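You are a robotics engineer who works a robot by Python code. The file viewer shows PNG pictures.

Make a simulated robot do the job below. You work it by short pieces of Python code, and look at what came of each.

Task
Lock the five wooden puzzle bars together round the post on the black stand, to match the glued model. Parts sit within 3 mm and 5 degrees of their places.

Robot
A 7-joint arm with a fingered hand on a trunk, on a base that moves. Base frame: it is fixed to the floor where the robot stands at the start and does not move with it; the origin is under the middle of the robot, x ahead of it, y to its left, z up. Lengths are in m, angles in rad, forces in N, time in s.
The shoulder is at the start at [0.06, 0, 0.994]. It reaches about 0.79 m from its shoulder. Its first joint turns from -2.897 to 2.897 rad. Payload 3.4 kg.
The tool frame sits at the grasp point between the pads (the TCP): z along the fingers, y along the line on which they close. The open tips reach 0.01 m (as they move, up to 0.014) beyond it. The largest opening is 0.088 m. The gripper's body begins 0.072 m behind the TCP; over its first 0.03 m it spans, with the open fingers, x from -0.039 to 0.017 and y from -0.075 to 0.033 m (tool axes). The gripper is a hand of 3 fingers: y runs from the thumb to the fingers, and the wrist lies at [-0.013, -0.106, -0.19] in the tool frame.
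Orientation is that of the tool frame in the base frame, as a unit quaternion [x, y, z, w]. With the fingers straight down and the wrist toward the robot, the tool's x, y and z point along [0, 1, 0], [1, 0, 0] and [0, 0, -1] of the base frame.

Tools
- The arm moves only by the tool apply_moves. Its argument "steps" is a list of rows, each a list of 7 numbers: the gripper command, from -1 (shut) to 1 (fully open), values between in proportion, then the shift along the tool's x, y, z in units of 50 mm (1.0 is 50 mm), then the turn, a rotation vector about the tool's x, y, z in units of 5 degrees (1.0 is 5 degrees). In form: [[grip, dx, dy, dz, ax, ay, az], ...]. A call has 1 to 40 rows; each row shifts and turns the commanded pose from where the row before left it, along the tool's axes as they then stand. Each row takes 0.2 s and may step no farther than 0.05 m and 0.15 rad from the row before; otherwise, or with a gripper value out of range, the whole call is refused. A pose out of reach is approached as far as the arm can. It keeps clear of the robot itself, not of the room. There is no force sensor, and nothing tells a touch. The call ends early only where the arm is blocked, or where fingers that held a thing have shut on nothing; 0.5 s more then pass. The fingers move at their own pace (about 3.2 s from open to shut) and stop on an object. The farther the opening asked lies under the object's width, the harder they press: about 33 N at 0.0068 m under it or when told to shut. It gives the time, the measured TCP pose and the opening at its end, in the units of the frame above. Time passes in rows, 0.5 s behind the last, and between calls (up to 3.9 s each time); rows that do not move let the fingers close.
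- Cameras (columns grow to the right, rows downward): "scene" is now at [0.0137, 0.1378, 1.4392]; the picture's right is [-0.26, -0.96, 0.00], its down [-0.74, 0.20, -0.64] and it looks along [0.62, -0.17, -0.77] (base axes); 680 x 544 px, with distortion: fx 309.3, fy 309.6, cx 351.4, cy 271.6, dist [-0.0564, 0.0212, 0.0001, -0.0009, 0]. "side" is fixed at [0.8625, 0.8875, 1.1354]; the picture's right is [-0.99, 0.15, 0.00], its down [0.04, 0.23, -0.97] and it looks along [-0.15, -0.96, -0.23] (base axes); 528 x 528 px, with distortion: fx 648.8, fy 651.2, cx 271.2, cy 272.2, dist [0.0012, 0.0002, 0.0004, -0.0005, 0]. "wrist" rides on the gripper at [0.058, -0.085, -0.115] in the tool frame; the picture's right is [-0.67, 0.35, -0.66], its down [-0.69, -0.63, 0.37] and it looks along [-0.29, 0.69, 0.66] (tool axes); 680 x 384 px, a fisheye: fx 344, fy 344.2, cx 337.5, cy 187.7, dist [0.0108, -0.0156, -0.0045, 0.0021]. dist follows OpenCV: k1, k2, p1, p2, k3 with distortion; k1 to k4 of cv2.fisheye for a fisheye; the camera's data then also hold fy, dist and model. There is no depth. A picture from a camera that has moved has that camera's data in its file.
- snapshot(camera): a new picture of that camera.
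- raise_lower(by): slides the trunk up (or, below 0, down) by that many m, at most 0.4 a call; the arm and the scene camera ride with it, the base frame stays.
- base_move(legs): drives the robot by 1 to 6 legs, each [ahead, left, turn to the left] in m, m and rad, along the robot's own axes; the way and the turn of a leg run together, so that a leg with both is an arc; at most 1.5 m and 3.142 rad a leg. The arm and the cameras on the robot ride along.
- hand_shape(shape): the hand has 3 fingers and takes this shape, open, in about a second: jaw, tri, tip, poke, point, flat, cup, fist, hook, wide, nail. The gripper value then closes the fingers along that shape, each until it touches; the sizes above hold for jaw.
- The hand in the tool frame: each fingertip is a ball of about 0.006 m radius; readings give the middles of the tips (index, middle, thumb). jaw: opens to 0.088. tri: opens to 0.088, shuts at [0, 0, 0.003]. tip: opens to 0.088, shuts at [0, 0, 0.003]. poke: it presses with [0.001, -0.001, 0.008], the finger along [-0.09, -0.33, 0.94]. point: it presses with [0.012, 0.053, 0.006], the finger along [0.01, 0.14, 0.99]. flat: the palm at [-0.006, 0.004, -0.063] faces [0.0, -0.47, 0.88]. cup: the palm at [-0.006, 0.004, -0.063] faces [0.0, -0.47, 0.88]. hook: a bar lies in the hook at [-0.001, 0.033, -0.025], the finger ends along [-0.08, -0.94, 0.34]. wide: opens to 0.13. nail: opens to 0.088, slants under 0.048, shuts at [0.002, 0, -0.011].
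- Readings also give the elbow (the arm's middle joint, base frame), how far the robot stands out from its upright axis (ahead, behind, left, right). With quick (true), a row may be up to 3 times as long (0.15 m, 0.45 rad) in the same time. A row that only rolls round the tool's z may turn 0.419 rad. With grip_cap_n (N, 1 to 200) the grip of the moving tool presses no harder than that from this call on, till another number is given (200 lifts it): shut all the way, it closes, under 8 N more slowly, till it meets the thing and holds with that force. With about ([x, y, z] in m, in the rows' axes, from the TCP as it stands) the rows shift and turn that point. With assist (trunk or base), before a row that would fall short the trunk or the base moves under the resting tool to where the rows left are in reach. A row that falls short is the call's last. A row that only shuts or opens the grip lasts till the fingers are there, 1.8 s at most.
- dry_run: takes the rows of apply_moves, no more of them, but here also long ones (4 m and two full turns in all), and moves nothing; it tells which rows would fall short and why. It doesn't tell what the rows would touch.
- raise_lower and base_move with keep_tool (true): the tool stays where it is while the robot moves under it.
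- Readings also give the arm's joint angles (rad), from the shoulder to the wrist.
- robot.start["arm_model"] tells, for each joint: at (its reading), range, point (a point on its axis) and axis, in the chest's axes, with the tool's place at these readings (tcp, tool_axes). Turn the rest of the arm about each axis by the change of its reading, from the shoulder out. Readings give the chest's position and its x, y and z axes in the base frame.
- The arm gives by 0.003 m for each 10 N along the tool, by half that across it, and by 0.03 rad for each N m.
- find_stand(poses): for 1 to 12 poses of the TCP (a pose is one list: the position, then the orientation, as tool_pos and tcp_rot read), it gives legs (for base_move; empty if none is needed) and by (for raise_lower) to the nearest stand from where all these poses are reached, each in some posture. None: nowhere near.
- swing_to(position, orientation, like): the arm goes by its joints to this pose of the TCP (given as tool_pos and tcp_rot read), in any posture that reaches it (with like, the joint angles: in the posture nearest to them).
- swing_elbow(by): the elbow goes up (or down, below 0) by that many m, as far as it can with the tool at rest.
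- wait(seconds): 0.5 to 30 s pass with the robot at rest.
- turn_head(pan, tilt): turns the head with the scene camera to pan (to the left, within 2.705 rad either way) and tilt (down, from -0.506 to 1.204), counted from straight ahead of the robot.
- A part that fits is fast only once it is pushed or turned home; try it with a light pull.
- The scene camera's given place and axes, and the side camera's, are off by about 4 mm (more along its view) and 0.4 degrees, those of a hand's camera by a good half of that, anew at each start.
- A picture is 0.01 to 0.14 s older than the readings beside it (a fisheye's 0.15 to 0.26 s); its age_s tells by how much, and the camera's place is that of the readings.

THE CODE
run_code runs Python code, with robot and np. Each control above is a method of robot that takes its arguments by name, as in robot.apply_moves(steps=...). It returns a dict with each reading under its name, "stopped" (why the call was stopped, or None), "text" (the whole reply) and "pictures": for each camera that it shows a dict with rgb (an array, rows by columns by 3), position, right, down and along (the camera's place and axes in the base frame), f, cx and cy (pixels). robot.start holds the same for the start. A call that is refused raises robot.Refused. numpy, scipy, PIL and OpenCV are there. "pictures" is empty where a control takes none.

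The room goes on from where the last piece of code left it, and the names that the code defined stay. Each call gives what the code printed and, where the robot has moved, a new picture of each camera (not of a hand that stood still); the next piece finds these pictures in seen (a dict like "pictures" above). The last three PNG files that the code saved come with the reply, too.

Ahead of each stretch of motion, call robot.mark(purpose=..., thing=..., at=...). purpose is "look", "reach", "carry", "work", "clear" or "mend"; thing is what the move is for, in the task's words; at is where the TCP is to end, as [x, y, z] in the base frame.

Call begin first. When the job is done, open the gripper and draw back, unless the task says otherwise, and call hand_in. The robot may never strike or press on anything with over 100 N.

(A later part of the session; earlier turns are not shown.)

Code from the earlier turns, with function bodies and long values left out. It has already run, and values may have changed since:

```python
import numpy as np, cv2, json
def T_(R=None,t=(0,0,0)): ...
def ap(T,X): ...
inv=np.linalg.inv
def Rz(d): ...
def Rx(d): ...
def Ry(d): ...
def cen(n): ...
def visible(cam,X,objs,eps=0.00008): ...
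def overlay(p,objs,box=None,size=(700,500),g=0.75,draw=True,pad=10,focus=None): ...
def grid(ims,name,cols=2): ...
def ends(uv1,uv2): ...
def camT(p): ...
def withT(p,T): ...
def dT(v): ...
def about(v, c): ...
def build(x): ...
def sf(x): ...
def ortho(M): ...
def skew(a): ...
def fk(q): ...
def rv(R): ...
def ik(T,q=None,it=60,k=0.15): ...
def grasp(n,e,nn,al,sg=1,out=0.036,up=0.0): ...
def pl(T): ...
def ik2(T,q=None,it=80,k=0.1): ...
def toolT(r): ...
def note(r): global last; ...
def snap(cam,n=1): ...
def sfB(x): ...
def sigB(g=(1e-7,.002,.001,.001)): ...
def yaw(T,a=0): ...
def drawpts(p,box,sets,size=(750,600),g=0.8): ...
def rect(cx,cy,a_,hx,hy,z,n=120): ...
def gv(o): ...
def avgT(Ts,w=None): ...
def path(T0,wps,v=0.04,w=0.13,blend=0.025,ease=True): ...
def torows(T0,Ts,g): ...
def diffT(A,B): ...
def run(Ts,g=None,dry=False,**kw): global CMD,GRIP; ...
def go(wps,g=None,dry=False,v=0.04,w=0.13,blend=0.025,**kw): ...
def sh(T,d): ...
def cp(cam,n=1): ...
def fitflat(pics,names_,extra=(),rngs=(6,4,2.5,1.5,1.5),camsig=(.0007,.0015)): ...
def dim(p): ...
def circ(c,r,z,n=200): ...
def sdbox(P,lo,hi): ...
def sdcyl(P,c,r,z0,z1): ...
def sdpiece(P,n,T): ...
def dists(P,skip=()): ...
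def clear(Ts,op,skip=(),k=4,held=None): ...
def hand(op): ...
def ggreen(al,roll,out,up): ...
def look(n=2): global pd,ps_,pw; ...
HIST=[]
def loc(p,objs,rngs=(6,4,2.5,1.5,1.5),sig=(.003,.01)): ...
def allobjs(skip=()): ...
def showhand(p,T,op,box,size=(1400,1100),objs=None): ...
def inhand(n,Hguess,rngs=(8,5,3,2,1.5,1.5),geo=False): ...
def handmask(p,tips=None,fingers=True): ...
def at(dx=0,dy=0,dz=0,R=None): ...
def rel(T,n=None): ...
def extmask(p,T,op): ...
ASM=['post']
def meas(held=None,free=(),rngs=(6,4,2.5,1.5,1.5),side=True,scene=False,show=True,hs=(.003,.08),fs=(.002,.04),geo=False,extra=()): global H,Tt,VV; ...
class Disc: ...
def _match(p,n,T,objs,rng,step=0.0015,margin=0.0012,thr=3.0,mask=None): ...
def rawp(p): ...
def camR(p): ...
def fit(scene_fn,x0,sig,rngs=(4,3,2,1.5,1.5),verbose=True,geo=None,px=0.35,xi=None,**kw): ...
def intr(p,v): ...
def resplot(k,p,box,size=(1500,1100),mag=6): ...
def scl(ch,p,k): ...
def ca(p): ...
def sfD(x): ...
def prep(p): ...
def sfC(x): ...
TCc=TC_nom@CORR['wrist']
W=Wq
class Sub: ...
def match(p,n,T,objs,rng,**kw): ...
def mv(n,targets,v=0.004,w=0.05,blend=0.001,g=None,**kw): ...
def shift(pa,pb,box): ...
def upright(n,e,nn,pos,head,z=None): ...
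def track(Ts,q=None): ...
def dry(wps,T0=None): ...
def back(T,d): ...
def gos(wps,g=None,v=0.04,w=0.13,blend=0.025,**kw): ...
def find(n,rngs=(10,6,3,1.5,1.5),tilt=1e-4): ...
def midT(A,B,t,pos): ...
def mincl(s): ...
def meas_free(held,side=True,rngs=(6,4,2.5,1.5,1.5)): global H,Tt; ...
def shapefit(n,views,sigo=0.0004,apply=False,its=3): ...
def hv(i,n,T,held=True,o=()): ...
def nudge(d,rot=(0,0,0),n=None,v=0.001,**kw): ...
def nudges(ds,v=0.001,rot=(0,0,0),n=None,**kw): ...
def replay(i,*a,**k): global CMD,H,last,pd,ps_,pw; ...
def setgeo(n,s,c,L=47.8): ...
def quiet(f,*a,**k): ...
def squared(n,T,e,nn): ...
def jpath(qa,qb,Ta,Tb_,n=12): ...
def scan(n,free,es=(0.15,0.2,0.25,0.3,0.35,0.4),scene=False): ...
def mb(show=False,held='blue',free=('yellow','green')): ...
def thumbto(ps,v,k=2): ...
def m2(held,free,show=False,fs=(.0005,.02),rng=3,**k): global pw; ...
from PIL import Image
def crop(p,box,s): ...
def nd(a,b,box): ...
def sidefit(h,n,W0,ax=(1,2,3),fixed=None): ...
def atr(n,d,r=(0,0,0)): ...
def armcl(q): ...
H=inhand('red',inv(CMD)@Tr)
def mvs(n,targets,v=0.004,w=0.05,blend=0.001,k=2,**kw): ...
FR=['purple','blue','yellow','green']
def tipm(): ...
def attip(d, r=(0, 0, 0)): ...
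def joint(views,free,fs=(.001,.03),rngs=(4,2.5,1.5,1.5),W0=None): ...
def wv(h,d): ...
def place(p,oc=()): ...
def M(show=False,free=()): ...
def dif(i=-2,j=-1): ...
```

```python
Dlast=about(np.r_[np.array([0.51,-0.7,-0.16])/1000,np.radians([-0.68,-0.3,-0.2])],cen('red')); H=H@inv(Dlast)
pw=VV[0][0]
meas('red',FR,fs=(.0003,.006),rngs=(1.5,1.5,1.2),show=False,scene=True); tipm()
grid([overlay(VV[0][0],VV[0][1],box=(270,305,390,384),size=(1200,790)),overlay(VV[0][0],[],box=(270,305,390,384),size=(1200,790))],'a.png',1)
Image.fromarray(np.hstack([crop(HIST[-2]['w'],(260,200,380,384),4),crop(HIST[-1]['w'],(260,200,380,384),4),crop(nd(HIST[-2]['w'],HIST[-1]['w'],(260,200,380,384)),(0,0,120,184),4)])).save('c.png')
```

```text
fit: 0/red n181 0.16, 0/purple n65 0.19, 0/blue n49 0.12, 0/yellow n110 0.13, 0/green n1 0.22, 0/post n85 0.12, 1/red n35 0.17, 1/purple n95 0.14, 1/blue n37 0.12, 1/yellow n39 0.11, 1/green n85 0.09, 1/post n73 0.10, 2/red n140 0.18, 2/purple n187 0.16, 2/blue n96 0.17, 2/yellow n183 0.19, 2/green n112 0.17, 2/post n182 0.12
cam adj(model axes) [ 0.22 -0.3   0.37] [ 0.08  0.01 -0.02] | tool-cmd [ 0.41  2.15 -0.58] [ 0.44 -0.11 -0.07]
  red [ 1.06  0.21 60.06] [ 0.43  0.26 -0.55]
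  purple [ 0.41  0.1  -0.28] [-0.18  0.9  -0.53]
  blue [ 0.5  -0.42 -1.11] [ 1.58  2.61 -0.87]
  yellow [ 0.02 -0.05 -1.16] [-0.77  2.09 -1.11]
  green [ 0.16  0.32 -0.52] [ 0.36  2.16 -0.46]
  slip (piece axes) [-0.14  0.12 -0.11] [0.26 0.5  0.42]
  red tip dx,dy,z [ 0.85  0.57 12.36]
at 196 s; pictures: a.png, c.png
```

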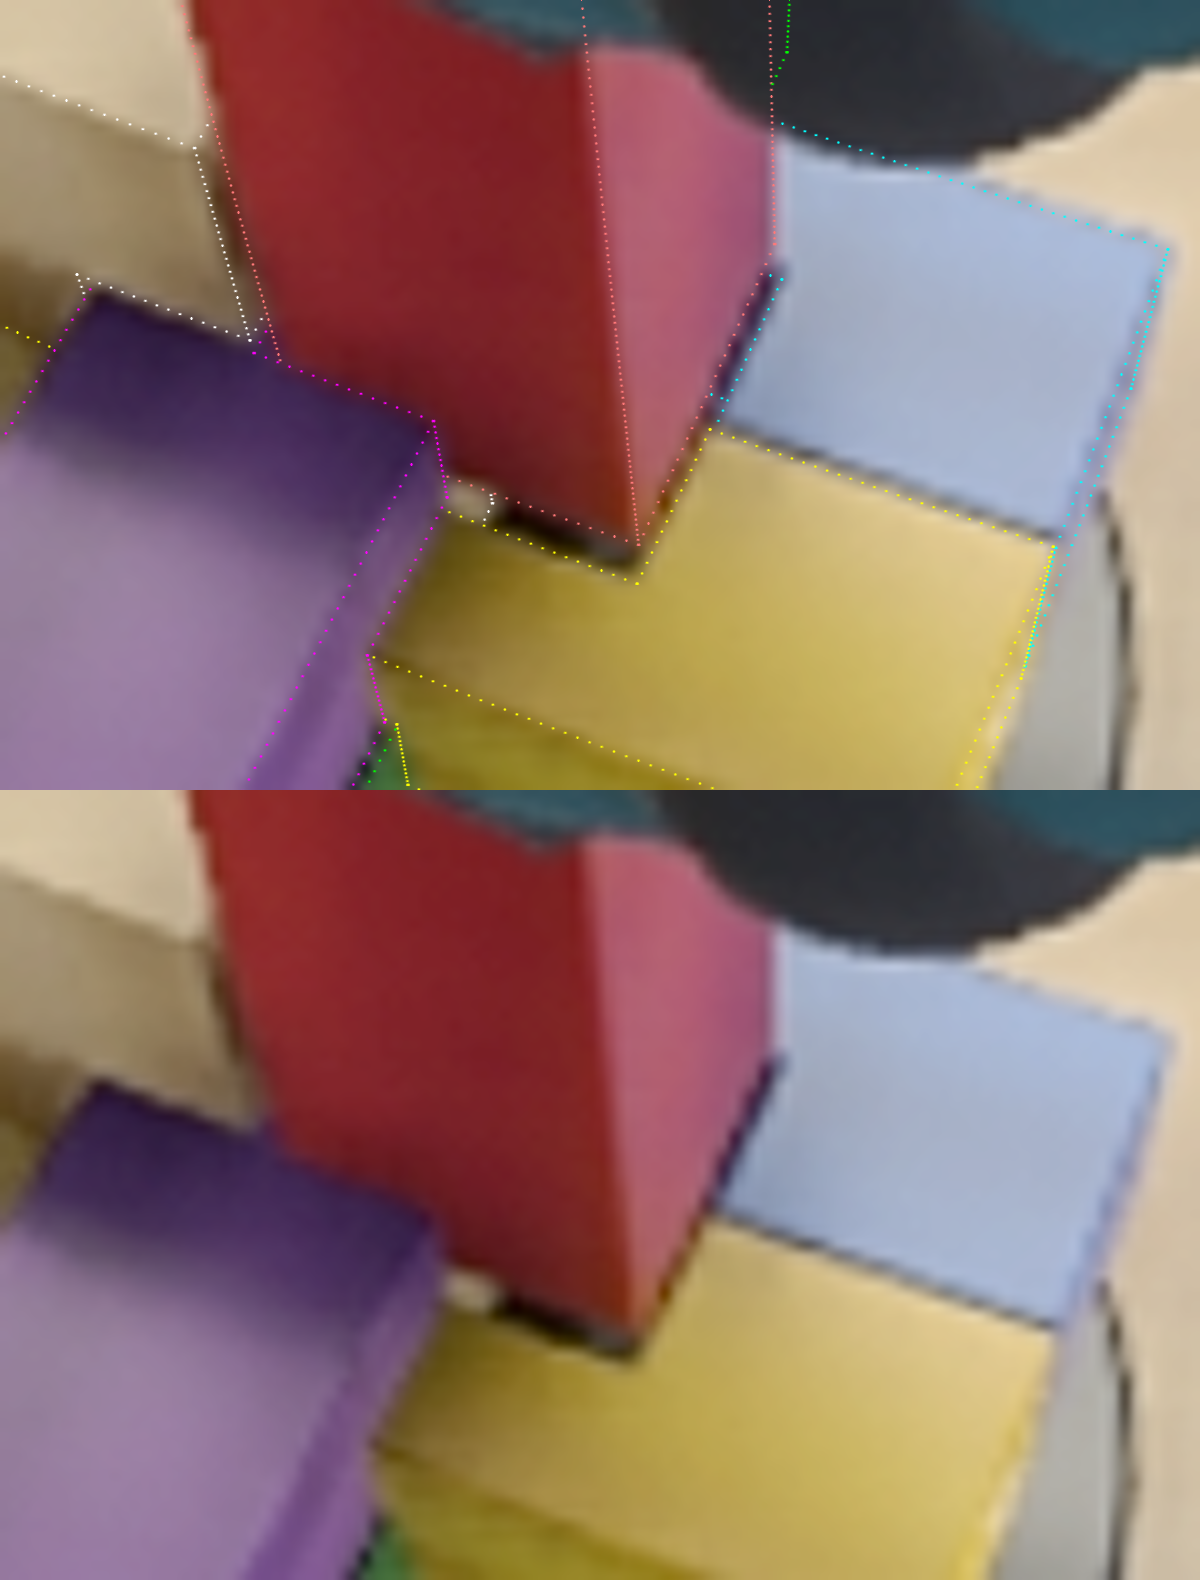

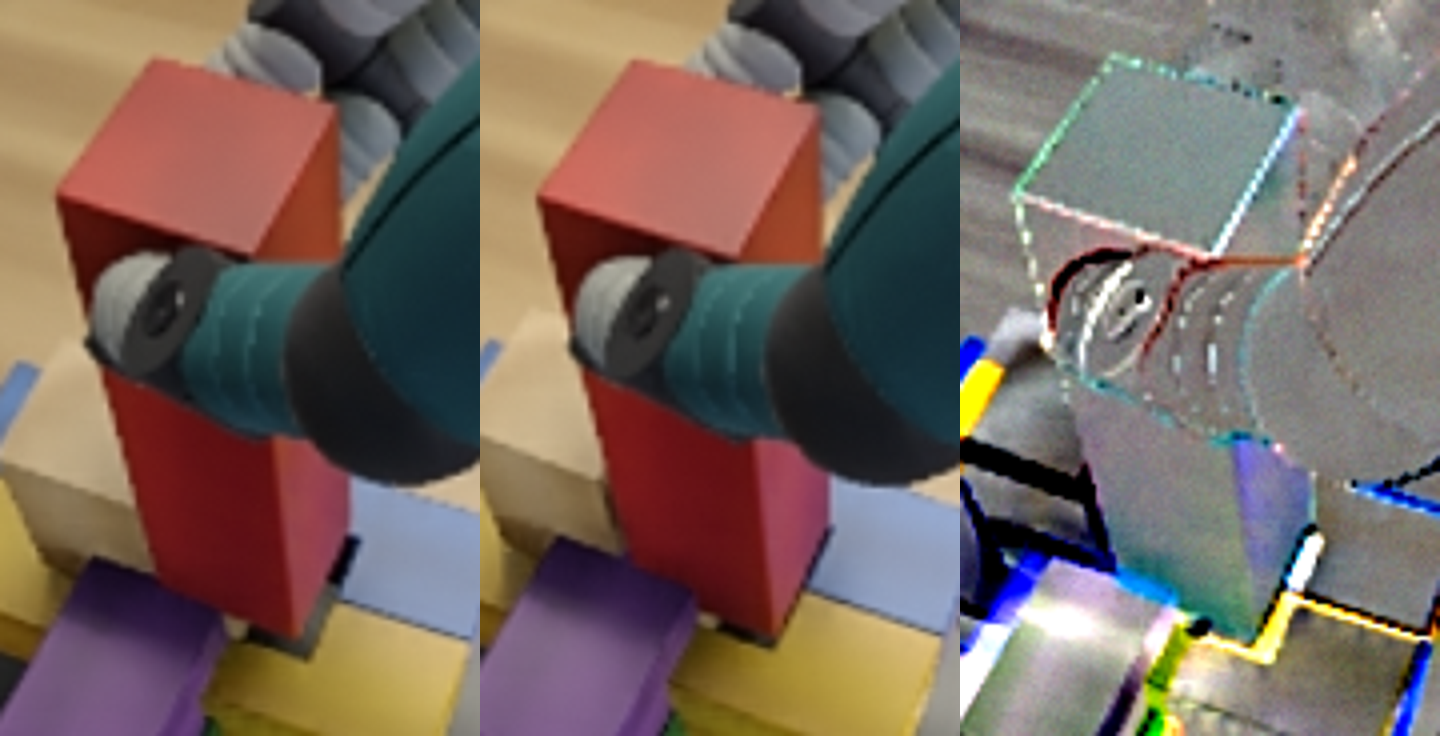

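```python
def M(show=False,free=()):
    global pw
    look(4); o=[(n,W[n]) for n in ASM]; f=lambda x:[(withT(pw,camT(pw)@dT(x)),o+[('red',camT(pw)@dT(x)@inv(TCc)@H,False)])]
    x,_=fit(f,np.zeros(6),[.002]*3+[.002]*3,rngs=(8,5,3),verbose=False); pw=f(x)[0][0]
    meas('red',list(free),fs=(.0003,.006),rngs=(2,1.5,1.5,1.2),show=False,scene=True); tipm()
    if show:
        grid([overlay(VV[0][0],VV[0][1],box=(250,290,400,384),size=(1200,760)),overlay(VV[0][0],[],box=(250,290,400,384),size=(1200,760))],'a.png',1); dif()
        Image.fromarray(np.hstack([crop(HIST[-2]['w'],(260,200,380,384),3),crop(HIST[-1]['w'],(260,200,380,384),3),crop(nd(HIST[-2]['w'],HIST[-1]['w'],(260,200,380,384)),(0,0,120,184),3)])).save('c.png')
mvs('red',[attip((0.65,-0.3,11.9),(0.1,0.1,-0.8)),attip((0.65,-0.3,9.2),(0.1,0.1,-0.8))],v=.001,w=.02,blend=.0003,k=2); M(True,FR)
```

```text
t 197.6 pos [0.6044, -0.2132, 0.9385] gap 0.0171 q [-1.353, -0.979, -1.782, 1.45, 0.091, 1.152, -0.417] stopped None
  rows 7 read-cmd [ 1.9 -1.  -1.8] [ 0.06 -0.18  0.04]
fit: 0/red n170 0.17, 0/purple n71 0.22, 0/blue n48 0.23, 0/yellow n120 0.14, 0/green n2 0.27, 0/post n84 0.15, 1/red n33 0.16, 1/purple n97 0.12, 1/blue n37 0.24, 1/yellow n39 0.35, 1/green n79 0.07, 1/post n73 0.10, 2/red n137 0.22, 2/purple n192 0.29, 2/blue n101 0.21, 2/yellow n190 0.32, 2/green n114 0.15, 2/post n183 0.11
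cam adj(model axes) [ 0.28 -0.31  0.57] [0.09 0.02 0.15] | tool-cmd [ 0.48  1.99 -0.07] [0.22 0.17 0.21]
  red [ 0.63 -0.05 57.23] [0.72 0.25 0.14]
  purple [ 0.51 -0.12 -0.3 ] [-0.33  1.   -0.36]
  blue [ 0.55  0.14 -0.93] [1.27 2.39 0.07]
  yellow [ 0.08 -0.05 -1.17] [-0.88  2.2  -0.83]
  green [ 0.22  0.37 -0.57] [ 0.42  2.16 -0.41]
  slip (piece axes) [ 0.02  0.66 -0.22] [ 0.84 -0.13  0.67]
  red tip dx,dy,z [0.42 0.54 9.53]
at 198 s; pictures: scene, wrist, side, a.png, b.png, c.png
```

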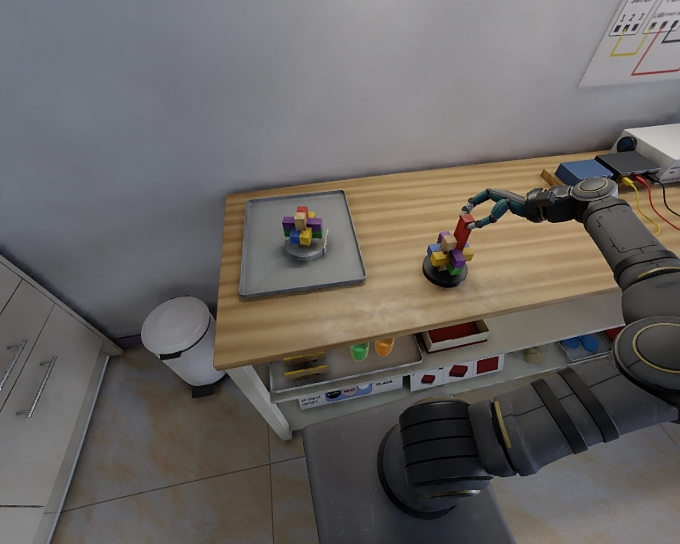

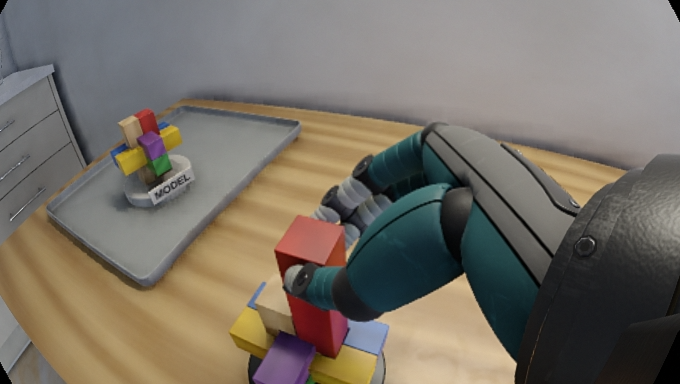

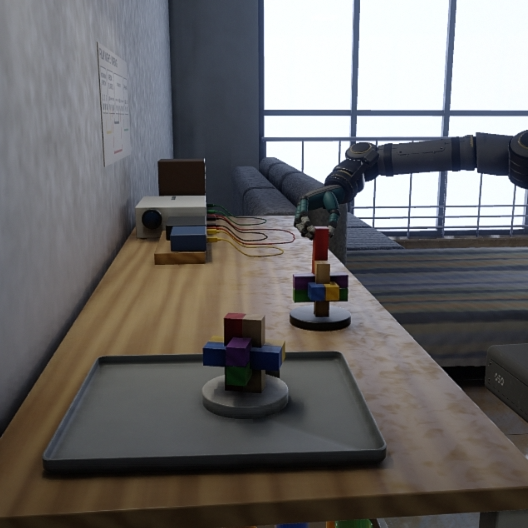

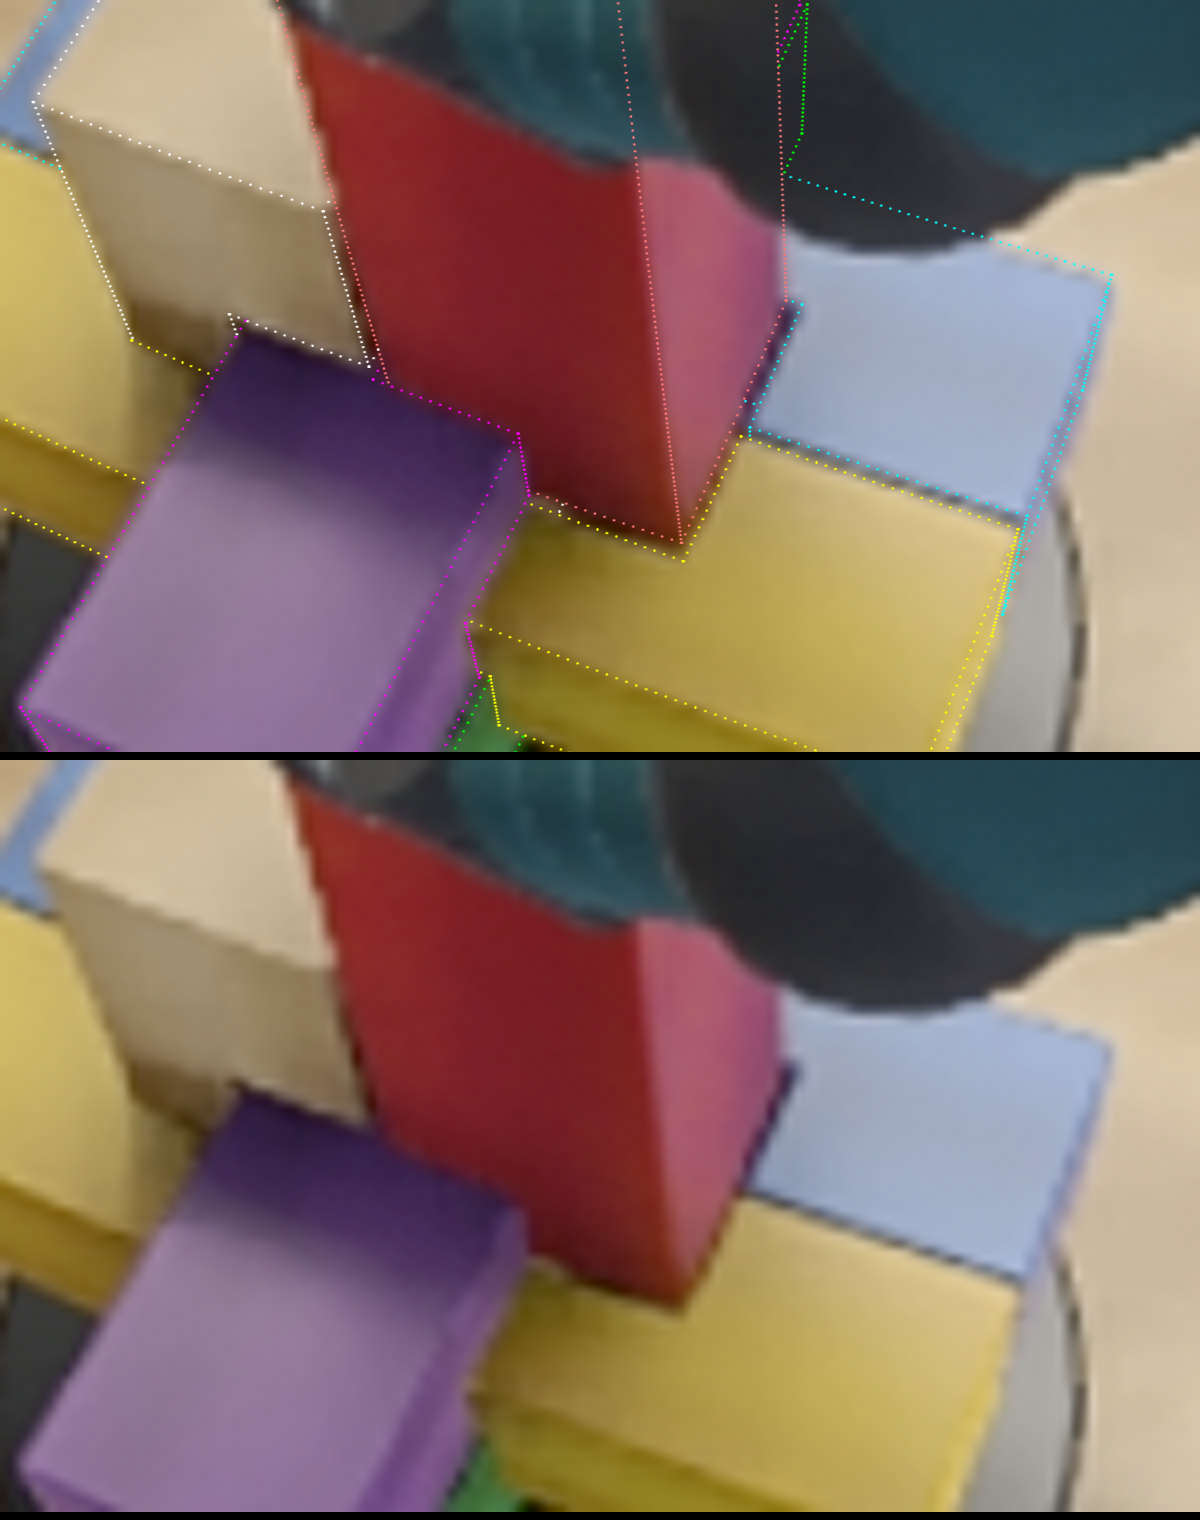

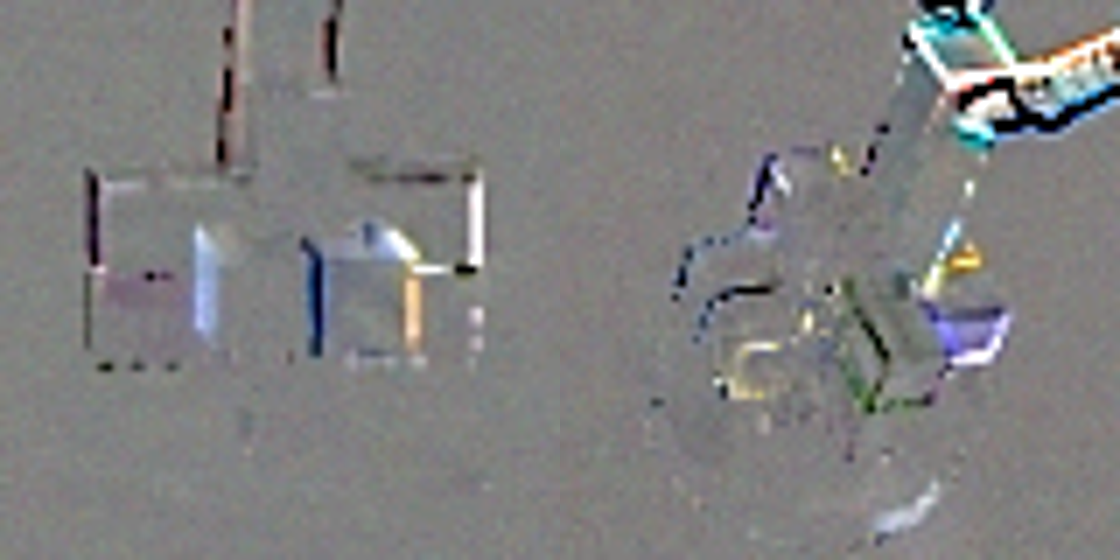

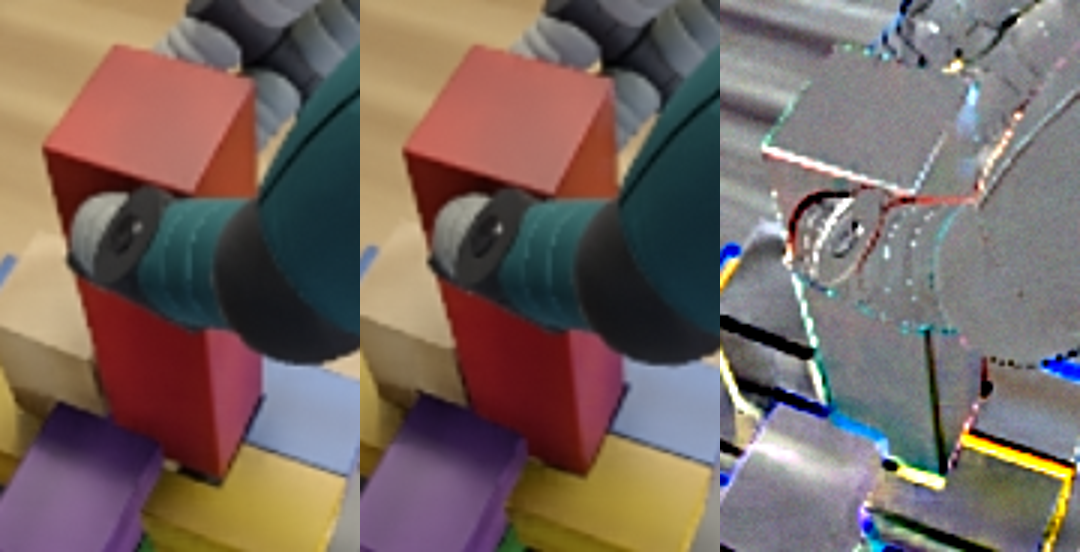

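```python
mvs('red',[attip((0.6,0.0,8.9),(0.3,0.2,-0.1)),attip((0.6,0.0,6.5),(0.2,0.2,-0.2))],v=.001,w=.02,blend=.0003,k=1); M(True,FR)
```

```text
t 199.1 pos [0.6039, -0.2142, 0.9366] gap 0.017 q [-1.351, -0.974, -1.785, 1.461, 0.087, 1.14, -0.412] stopped None
  rows 6 read-cmd [ 1.2 -1.9 -0.7] [-0.   -0.09  0.02]
fit: 0/red n155 0.14, 0/purple n77 0.25, 0/blue n44 0.15, 0/yellow n127 0.12, 0/green n2 0.52, 0/post n83 0.25, 1/red n29 0.15, 1/purple n98 0.08, 1/blue n38 0.26, 1/yellow n39 0.15, 1/green n80 0.08, 1/post n73 0.10, 2/red n127 0.19, 2/purple n192 0.21, 2/blue n93 0.24, 2/yellow n184 0.21, 2/green n115 0.20, 2/post n185 0.12
cam adj(model axes) [-0.05  0.14  0.26] [-0.05 -0.09  0.37] | tool-cmd [-0.19  1.77 -0.54] [ 0.07 -0.03 -0.84]
  red [ 0.55 -0.24 53.75] [ 0.98 -0.42 -0.2 ]
  purple [ 0.52  0.42 -0.38] [-0.43  1.15  0.04]
  blue [ 0.35 -0.23 -1.07] [1.37 2.44 0.12]
  yellow [ 0.07  0.05 -1.02] [-0.84  1.9  -0.12]
  green [ 0.14  0.43 -0.61] [ 0.29  2.11 -0.21]
  slip (piece axes) [0.33 0.2  0.02] [ 0.94 -0.41  1.04]
  red tip dx,dy,z [0.9  0.58 6.06]
at 199 s; pictures: scene, wrist, side, a.png, b.png, c.png
```

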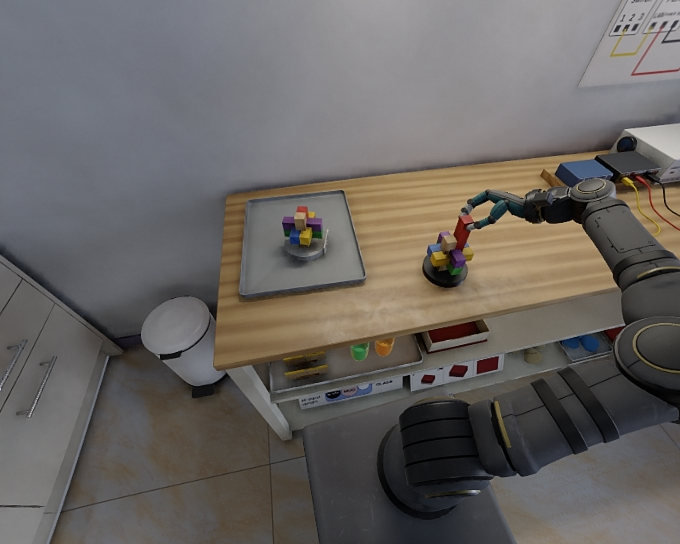

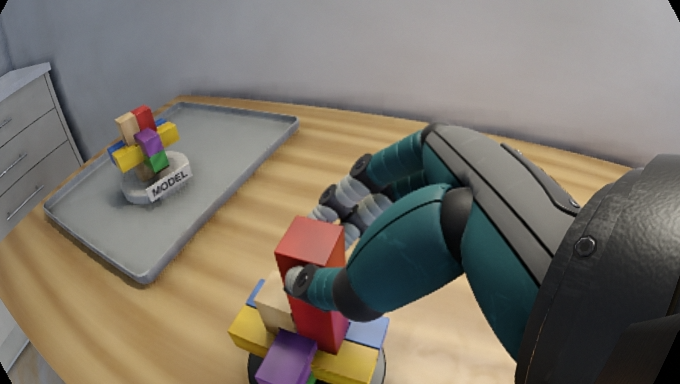

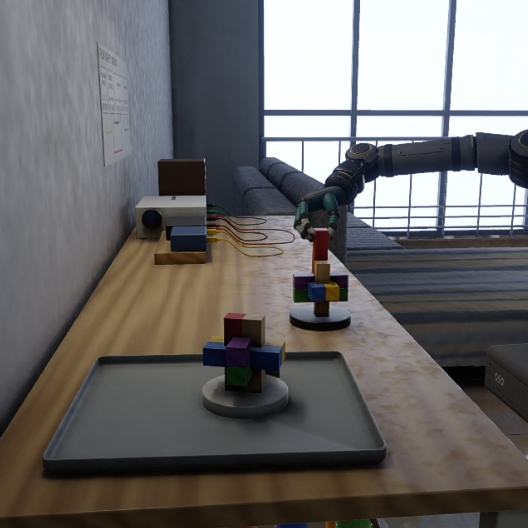

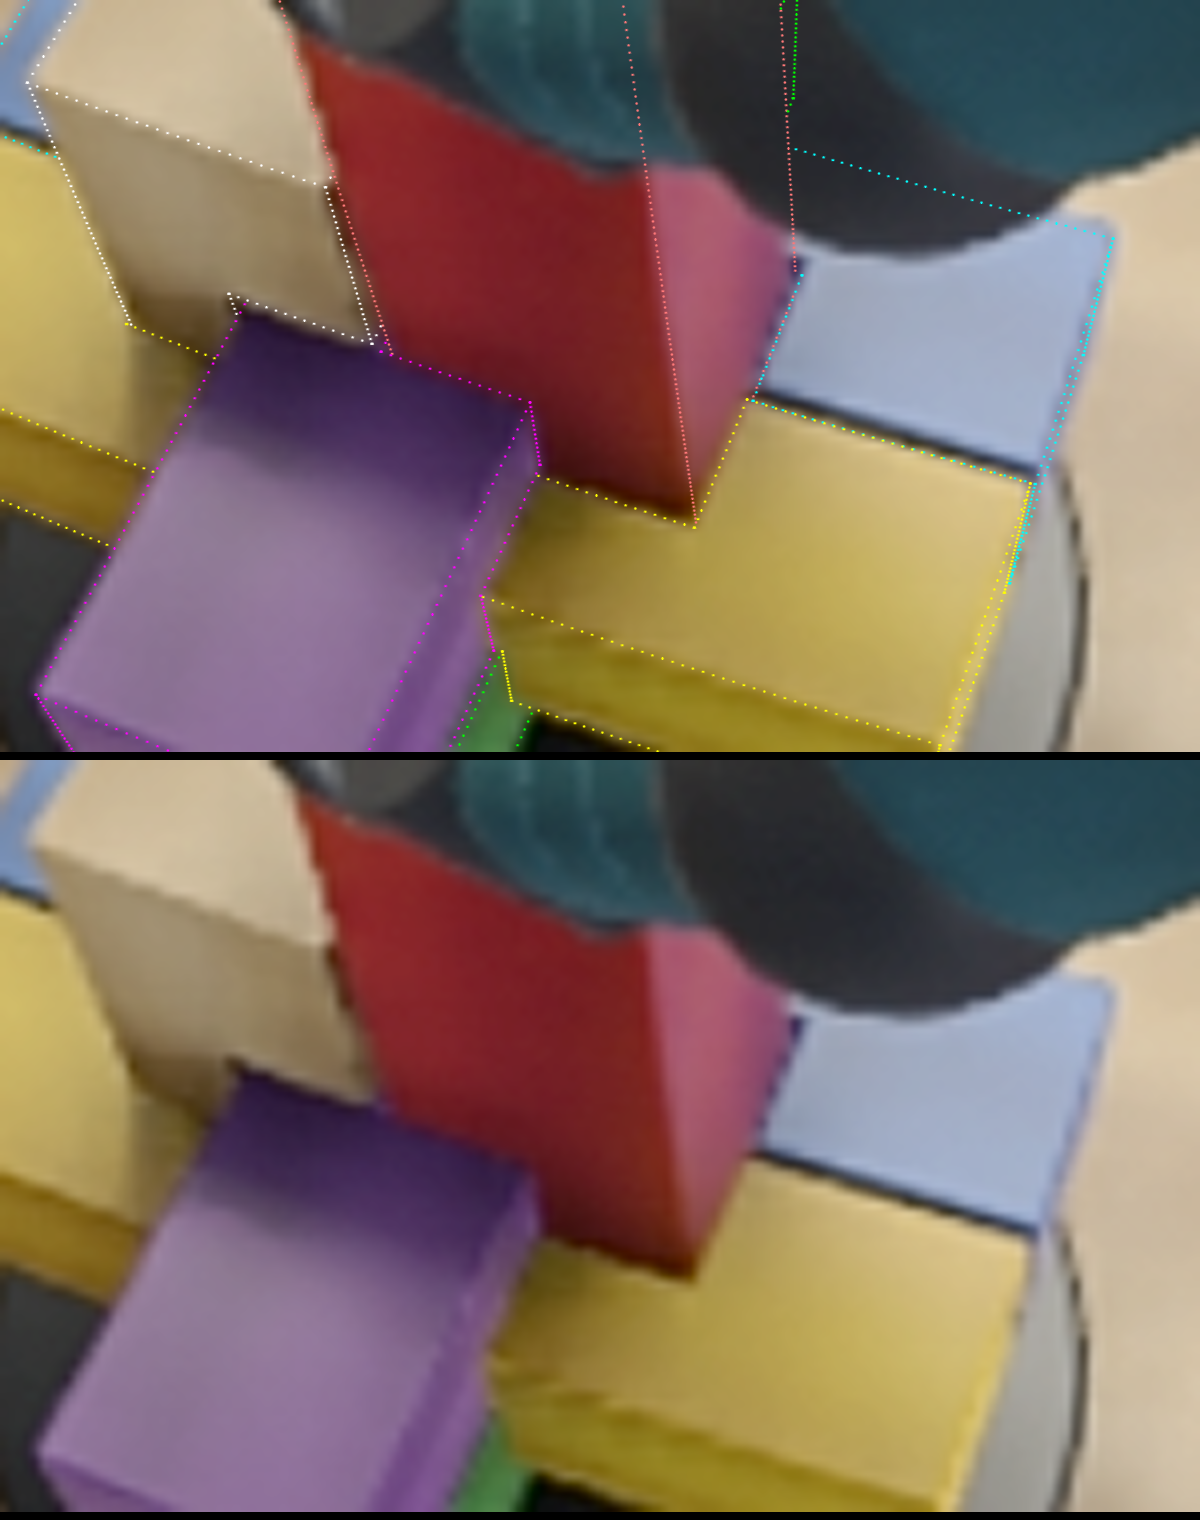

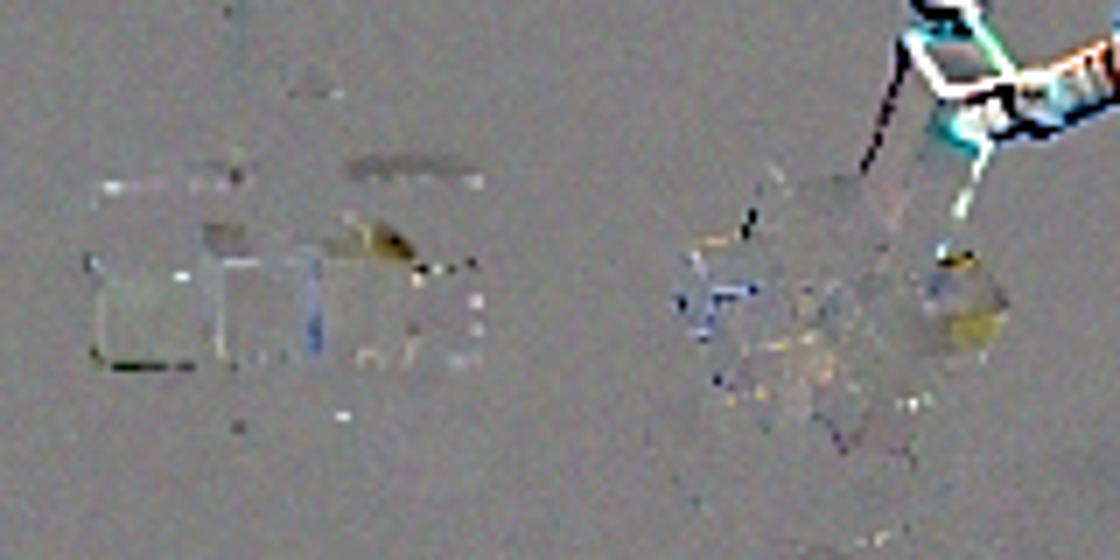

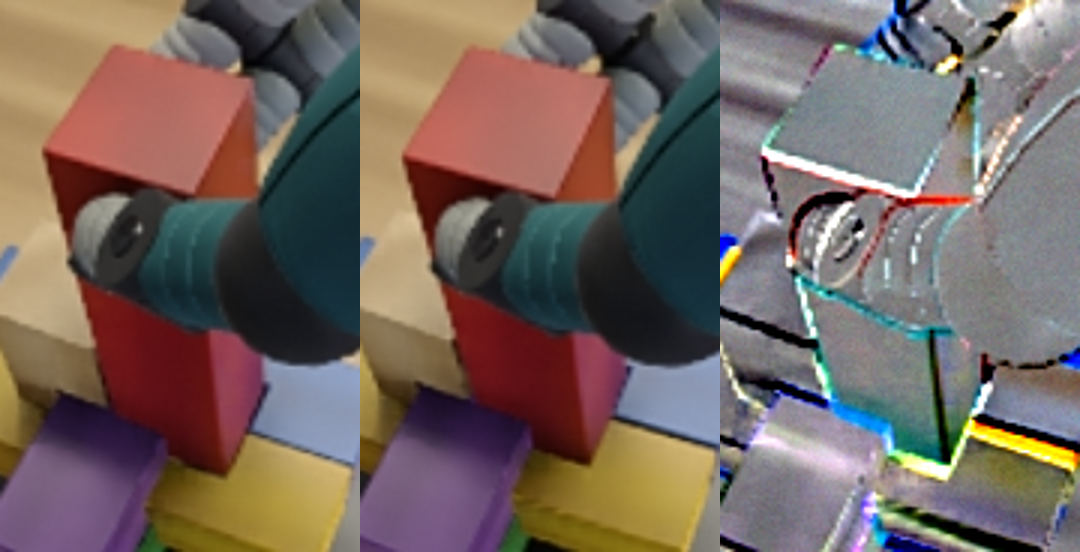

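```python
mvs('red',[attip((0.5,0.45,1.5),(0.4,0,-0.2)),attip((0.4,0.45,-3.0),(0.4,0,-0.2))],v=.0018,w=.02,blend=.0005,k=1); M(False,FR); dif()
```

```text
t 201.0 pos [0.6052, -0.2132, 0.9274] gap 0.017 q [-1.358, -0.986, -1.799, 1.466, 0.079, 1.131, -0.415] stopped None
  rows 8 read-cmd [ 1.7 -0.7 -0.9] [-0.26 -0.26 -0.07]
fit: 0/red n128 0.13, 0/purple n90 0.23, 0/blue n41 0.11, 0/yellow n141 0.14, 0/green n8 0.59, 0/post n82 0.18, 1/red n23 0.19, 1/purple n97 0.14, 1/blue n39 0.18, 1/yellow n39 0.12, 1/green n78 0.08, 1/post n73 0.09, 2/red n112 0.17, 2/purple n193 0.18, 2/blue n95 0.20, 2/yellow n197 0.17, 2/green n113 0.15, 2/post n185 0.12
cam adj(model axes) [-0.05  0.08  0.01] [0.03 0.01 0.22] | tool-cmd [ 0.11  2.02 -0.31] [ 0.31 -0.29 -0.36]
  red [ 0.59  0.24 45.25] [ 0.31 -0.16 -0.27]
  purple [ 0.42  0.56 -0.49] [-0.34  1.24  0.2 ]
  blue [ 0.21 -0.23 -0.99] [1.29 2.36 0.34]
  yellow [ 0.17  0.07 -0.94] [-0.8   1.91  0.21]
  green [-0.    0.47 -0.51] [ 0.23  1.79 -0.18]
  slip (piece axes) [-0.29 -0.27  0.33] [-0.34  0.08 -0.54]
  red tip dx,dy,z [ 0.73  0.5  -2.44]
at 201 s; pictures: scene, wrist, side, b.png
```

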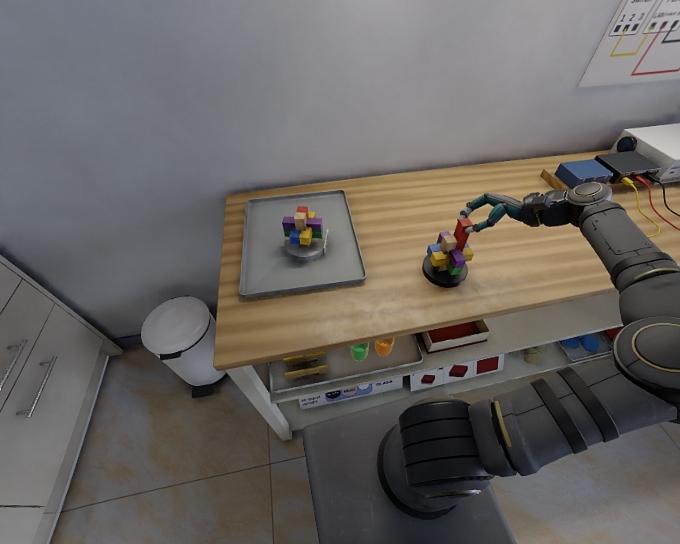

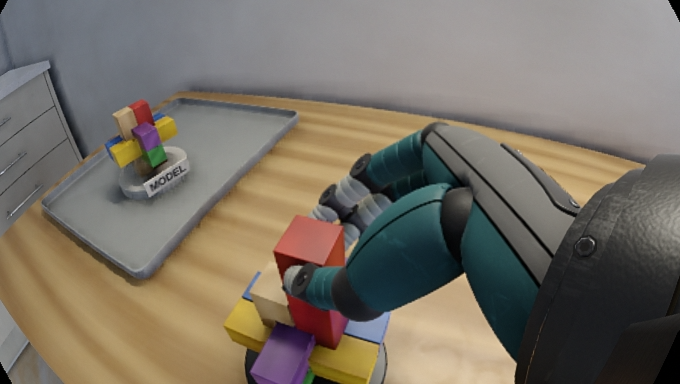

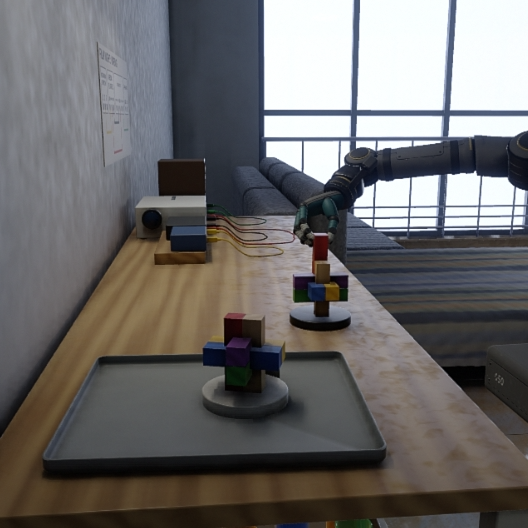

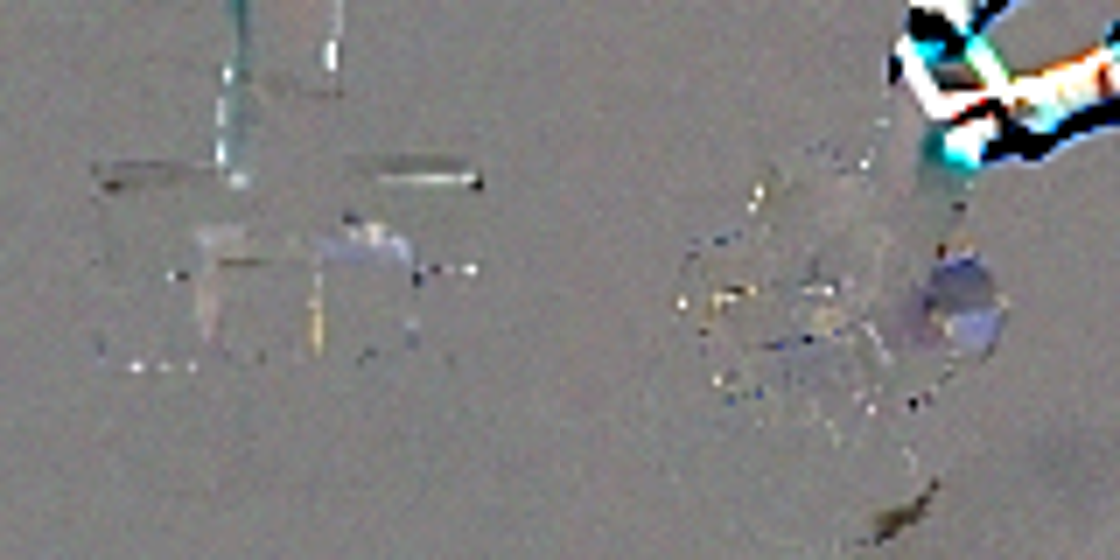

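```python
mvs('red',[attip((0.5,0.4,-5.5),(0.2,0,-0.2))],v=.0015,w=.02,k=1); M(False,FR)
b=tipm()
if b[2]<-4.5:
    mvs('red',[attip((0.35,0.4,-11.0),(0.1,0.1,-0.1))],v=.002,w=.02,k=1); M(False,FR)
dif()
```

```text
t 202.2 pos [0.6045, -0.2142, 0.9257] gap 0.0175 q [-1.361, -0.995, -1.805, 1.464, 0.077, 1.131, -0.417] stopped None
  rows 5 read-cmd [ 1.  -1.7  0.5] [ 0.01 -0.08 -0.18]
fit: 0/red n132 0.10, 0/purple n82 0.24, 0/blue n44 0.11, 0/yellow n123 0.13, 0/green n6 0.16, 0/post n80 0.25, 1/red n24 0.31, 1/purple n91 0.19, 1/blue n39 0.19, 1/yellow n39 0.31, 1/green n85 0.15, 1/post n72 0.09, 2/red n115 0.20, 2/purple n181 0.53, 2/blue n102 0.20, 2/yellow n189 0.24, 2/green n124 0.26, 2/post n180 0.10
cam adj(model axes) [-0.05 -0.51 -0.15] [ 0.04  0.03 -0.29] | tool-cmd [-0.38  2.57 -0.04] [ 0.84 -0.36  1.84]
  red [ 0.48 -0.28 42.95] [-1.51 -0.56 -0.8 ]
  purple [ 0.26  0.15 -0.56] [ 0.08  1.32 -0.33]
  blue [ 0.2  -0.54 -1.08] [ 1.64  2.52 -0.09]
  yellow [ 0.24 -0.23 -1.3 ] [-0.47  1.88 -0.29]
  green [-0.54 -0.06 -0.34] [ 0.83  1.71 -0.71]
  slip (piece axes) [ 0.31 -1.31  0.51] [-2.24 -0.46 -2.8 ]
  red tip dx,dy,z [ 0.93 -1.55 -4.73]
  red tip dx,dy,z [ 0.93 -1.55 -4.73]
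t 203.6 pos [0.6043, -0.214, 0.9192] gap 0.0172 q [-1.354, -1.025, -1.801, 1.475, 0.079, 1.121, -0.447] stopped None
  rows 6 read-cmd [ 1.2 -1.1  0.3] [-0.07  0.02 -0.23]
fit: 0/red n117 0.15, 0/purple n89 0.29, 0/blue n27 0.43, 0/yellow n145 0.13, 0/green n1 1.80, 0/post n81 0.21, 1/red n17 0.09, 1/purple n84 0.14, 1/blue n38 0.19, 1/yellow n39 0.23, 1/green n85 0.09, 1/post n72 0.10, 2/red n101 0.17, 2/purple n178 0.38, 2/blue n98 0.21, 2/yellow n188 0.16, 2/green n124 0.23, 2/post n181 0.11
cam adj(model axes) [-0.24  0.16 -0.72] [-0.05  0.21 -0.24] | tool-cmd [-0.13  2.46 -0.04] [ 0.22 -0.25  1.16]
  red [ 0.71 -0.84 36.31] [-1.07  0.41 -0.6 ]
  purple [ 0.14  0.08 -0.55] [-0.06  1.77 -0.85]
  blue [ 0.43 -0.46 -0.98] [ 1.73  2.25 -0.42]
  yellow [ 0.01 -0.34 -1.16] [-0.4   1.57 -0.97]
  green [-0.57 -0.32 -0.27] [ 0.93  1.76 -0.86]
  slip (piece axes) [ 0.12 -0.65 -0.35] [-0.53  0.16  0.16]
  red tip dx,dy,z [  0.37  -1.72 -11.38]
at 204 s; pictures: scene, wrist, side, b.png
```

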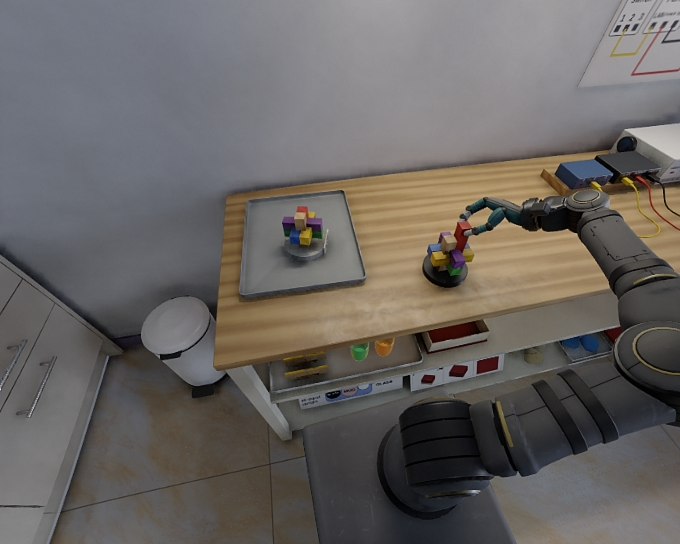

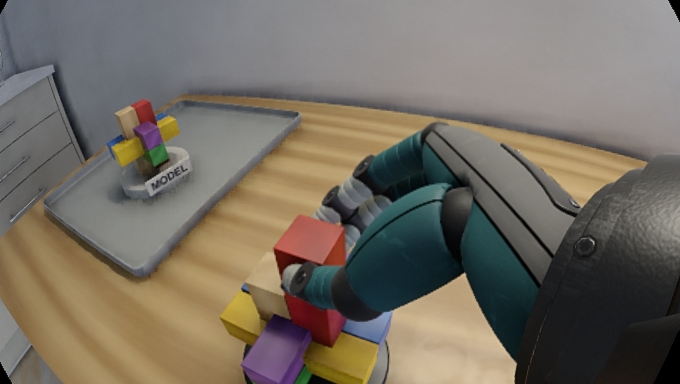

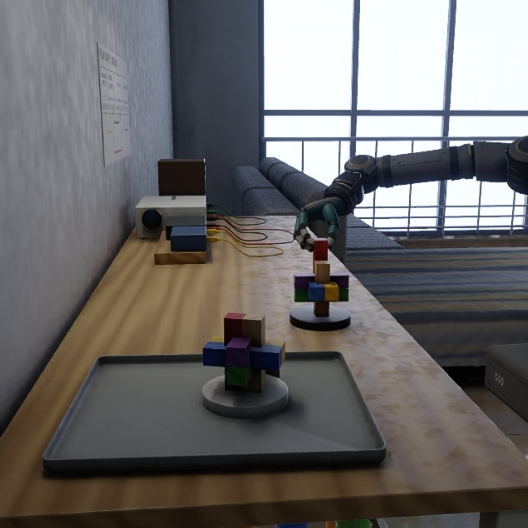

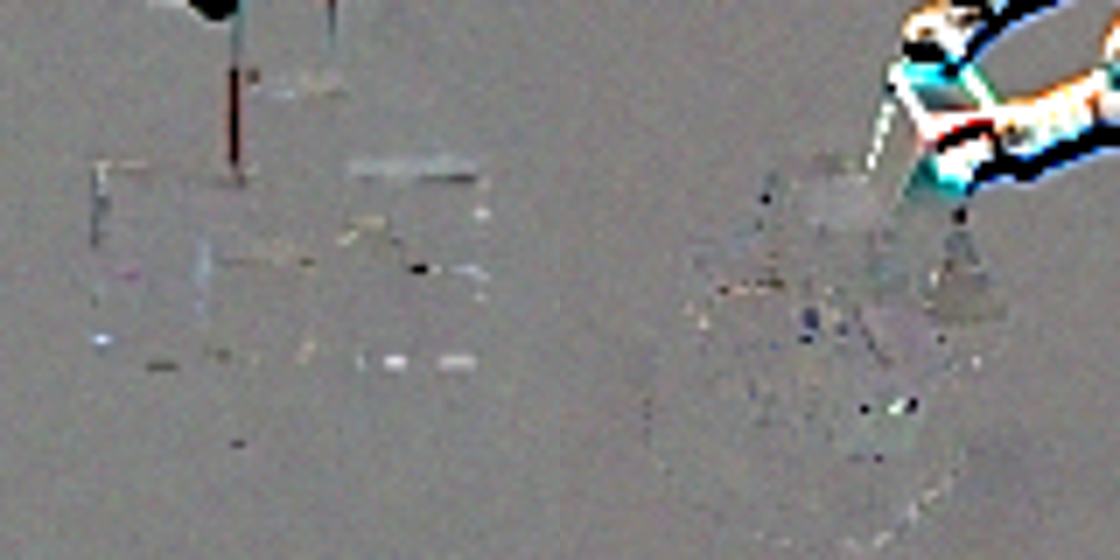

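```python
def M2(show=False,held='red'):
    global pw
    look(4); quiet(meas,held,FR,fs=(.001,.02),rngs=(6,4,2.5,1.5),show=False,scene=True)
    meas(held,FR,fs=(.0005,.012),rngs=(4,2.5,1.5,1.2),show=show,scene=True); tipm()
M2(True)
```

```text
fit: 0/red n117 0.17, 0/purple n91 0.18, 0/blue n45 0.30, 0/yellow n157 0.13, 0/green n11 0.13, 0/post n78 0.15, 1/red n17 0.08, 1/purple n97 0.13, 1/blue n39 0.16, 1/yellow n39 0.06, 1/green n72 0.05, 1/post n72 0.09, 2/red n100 0.15, 2/purple n183 0.20, 2/blue n97 0.27, 2/yellow n200 0.15, 2/green n113 0.19, 2/post n181 0.11
cam adj(model axes) [ 0.15  0.6  -0.22] [-0.18  0.09  0.27] | tool-cmd [ 0.25  2.04 -0.09] [-0.02  0.01  0.05]
  red [ 0.7  -1.08 36.14] [-1.12  0.78 -1.76]
  purple [ 0.21 -0.27 -0.73] [-0.38  2.85 -2.36]
  blue [ 1.03 -0.61 -0.51] [ 1.49  1.44 -1.32]
  yellow [-0.15 -0.89 -0.8 ] [-0.57  1.42 -2.25]
  green [ 0.27 -0.91 -0.43] [ 0.5   1.45 -2.51]
  slip (piece axes) [-0.02  0.07 -0.  ] [ 0.1   0.02 -0.06]
  red tip dx,dy,z [  0.04  -2.01 -11.55]
at 204 s; pictures: a.png
```

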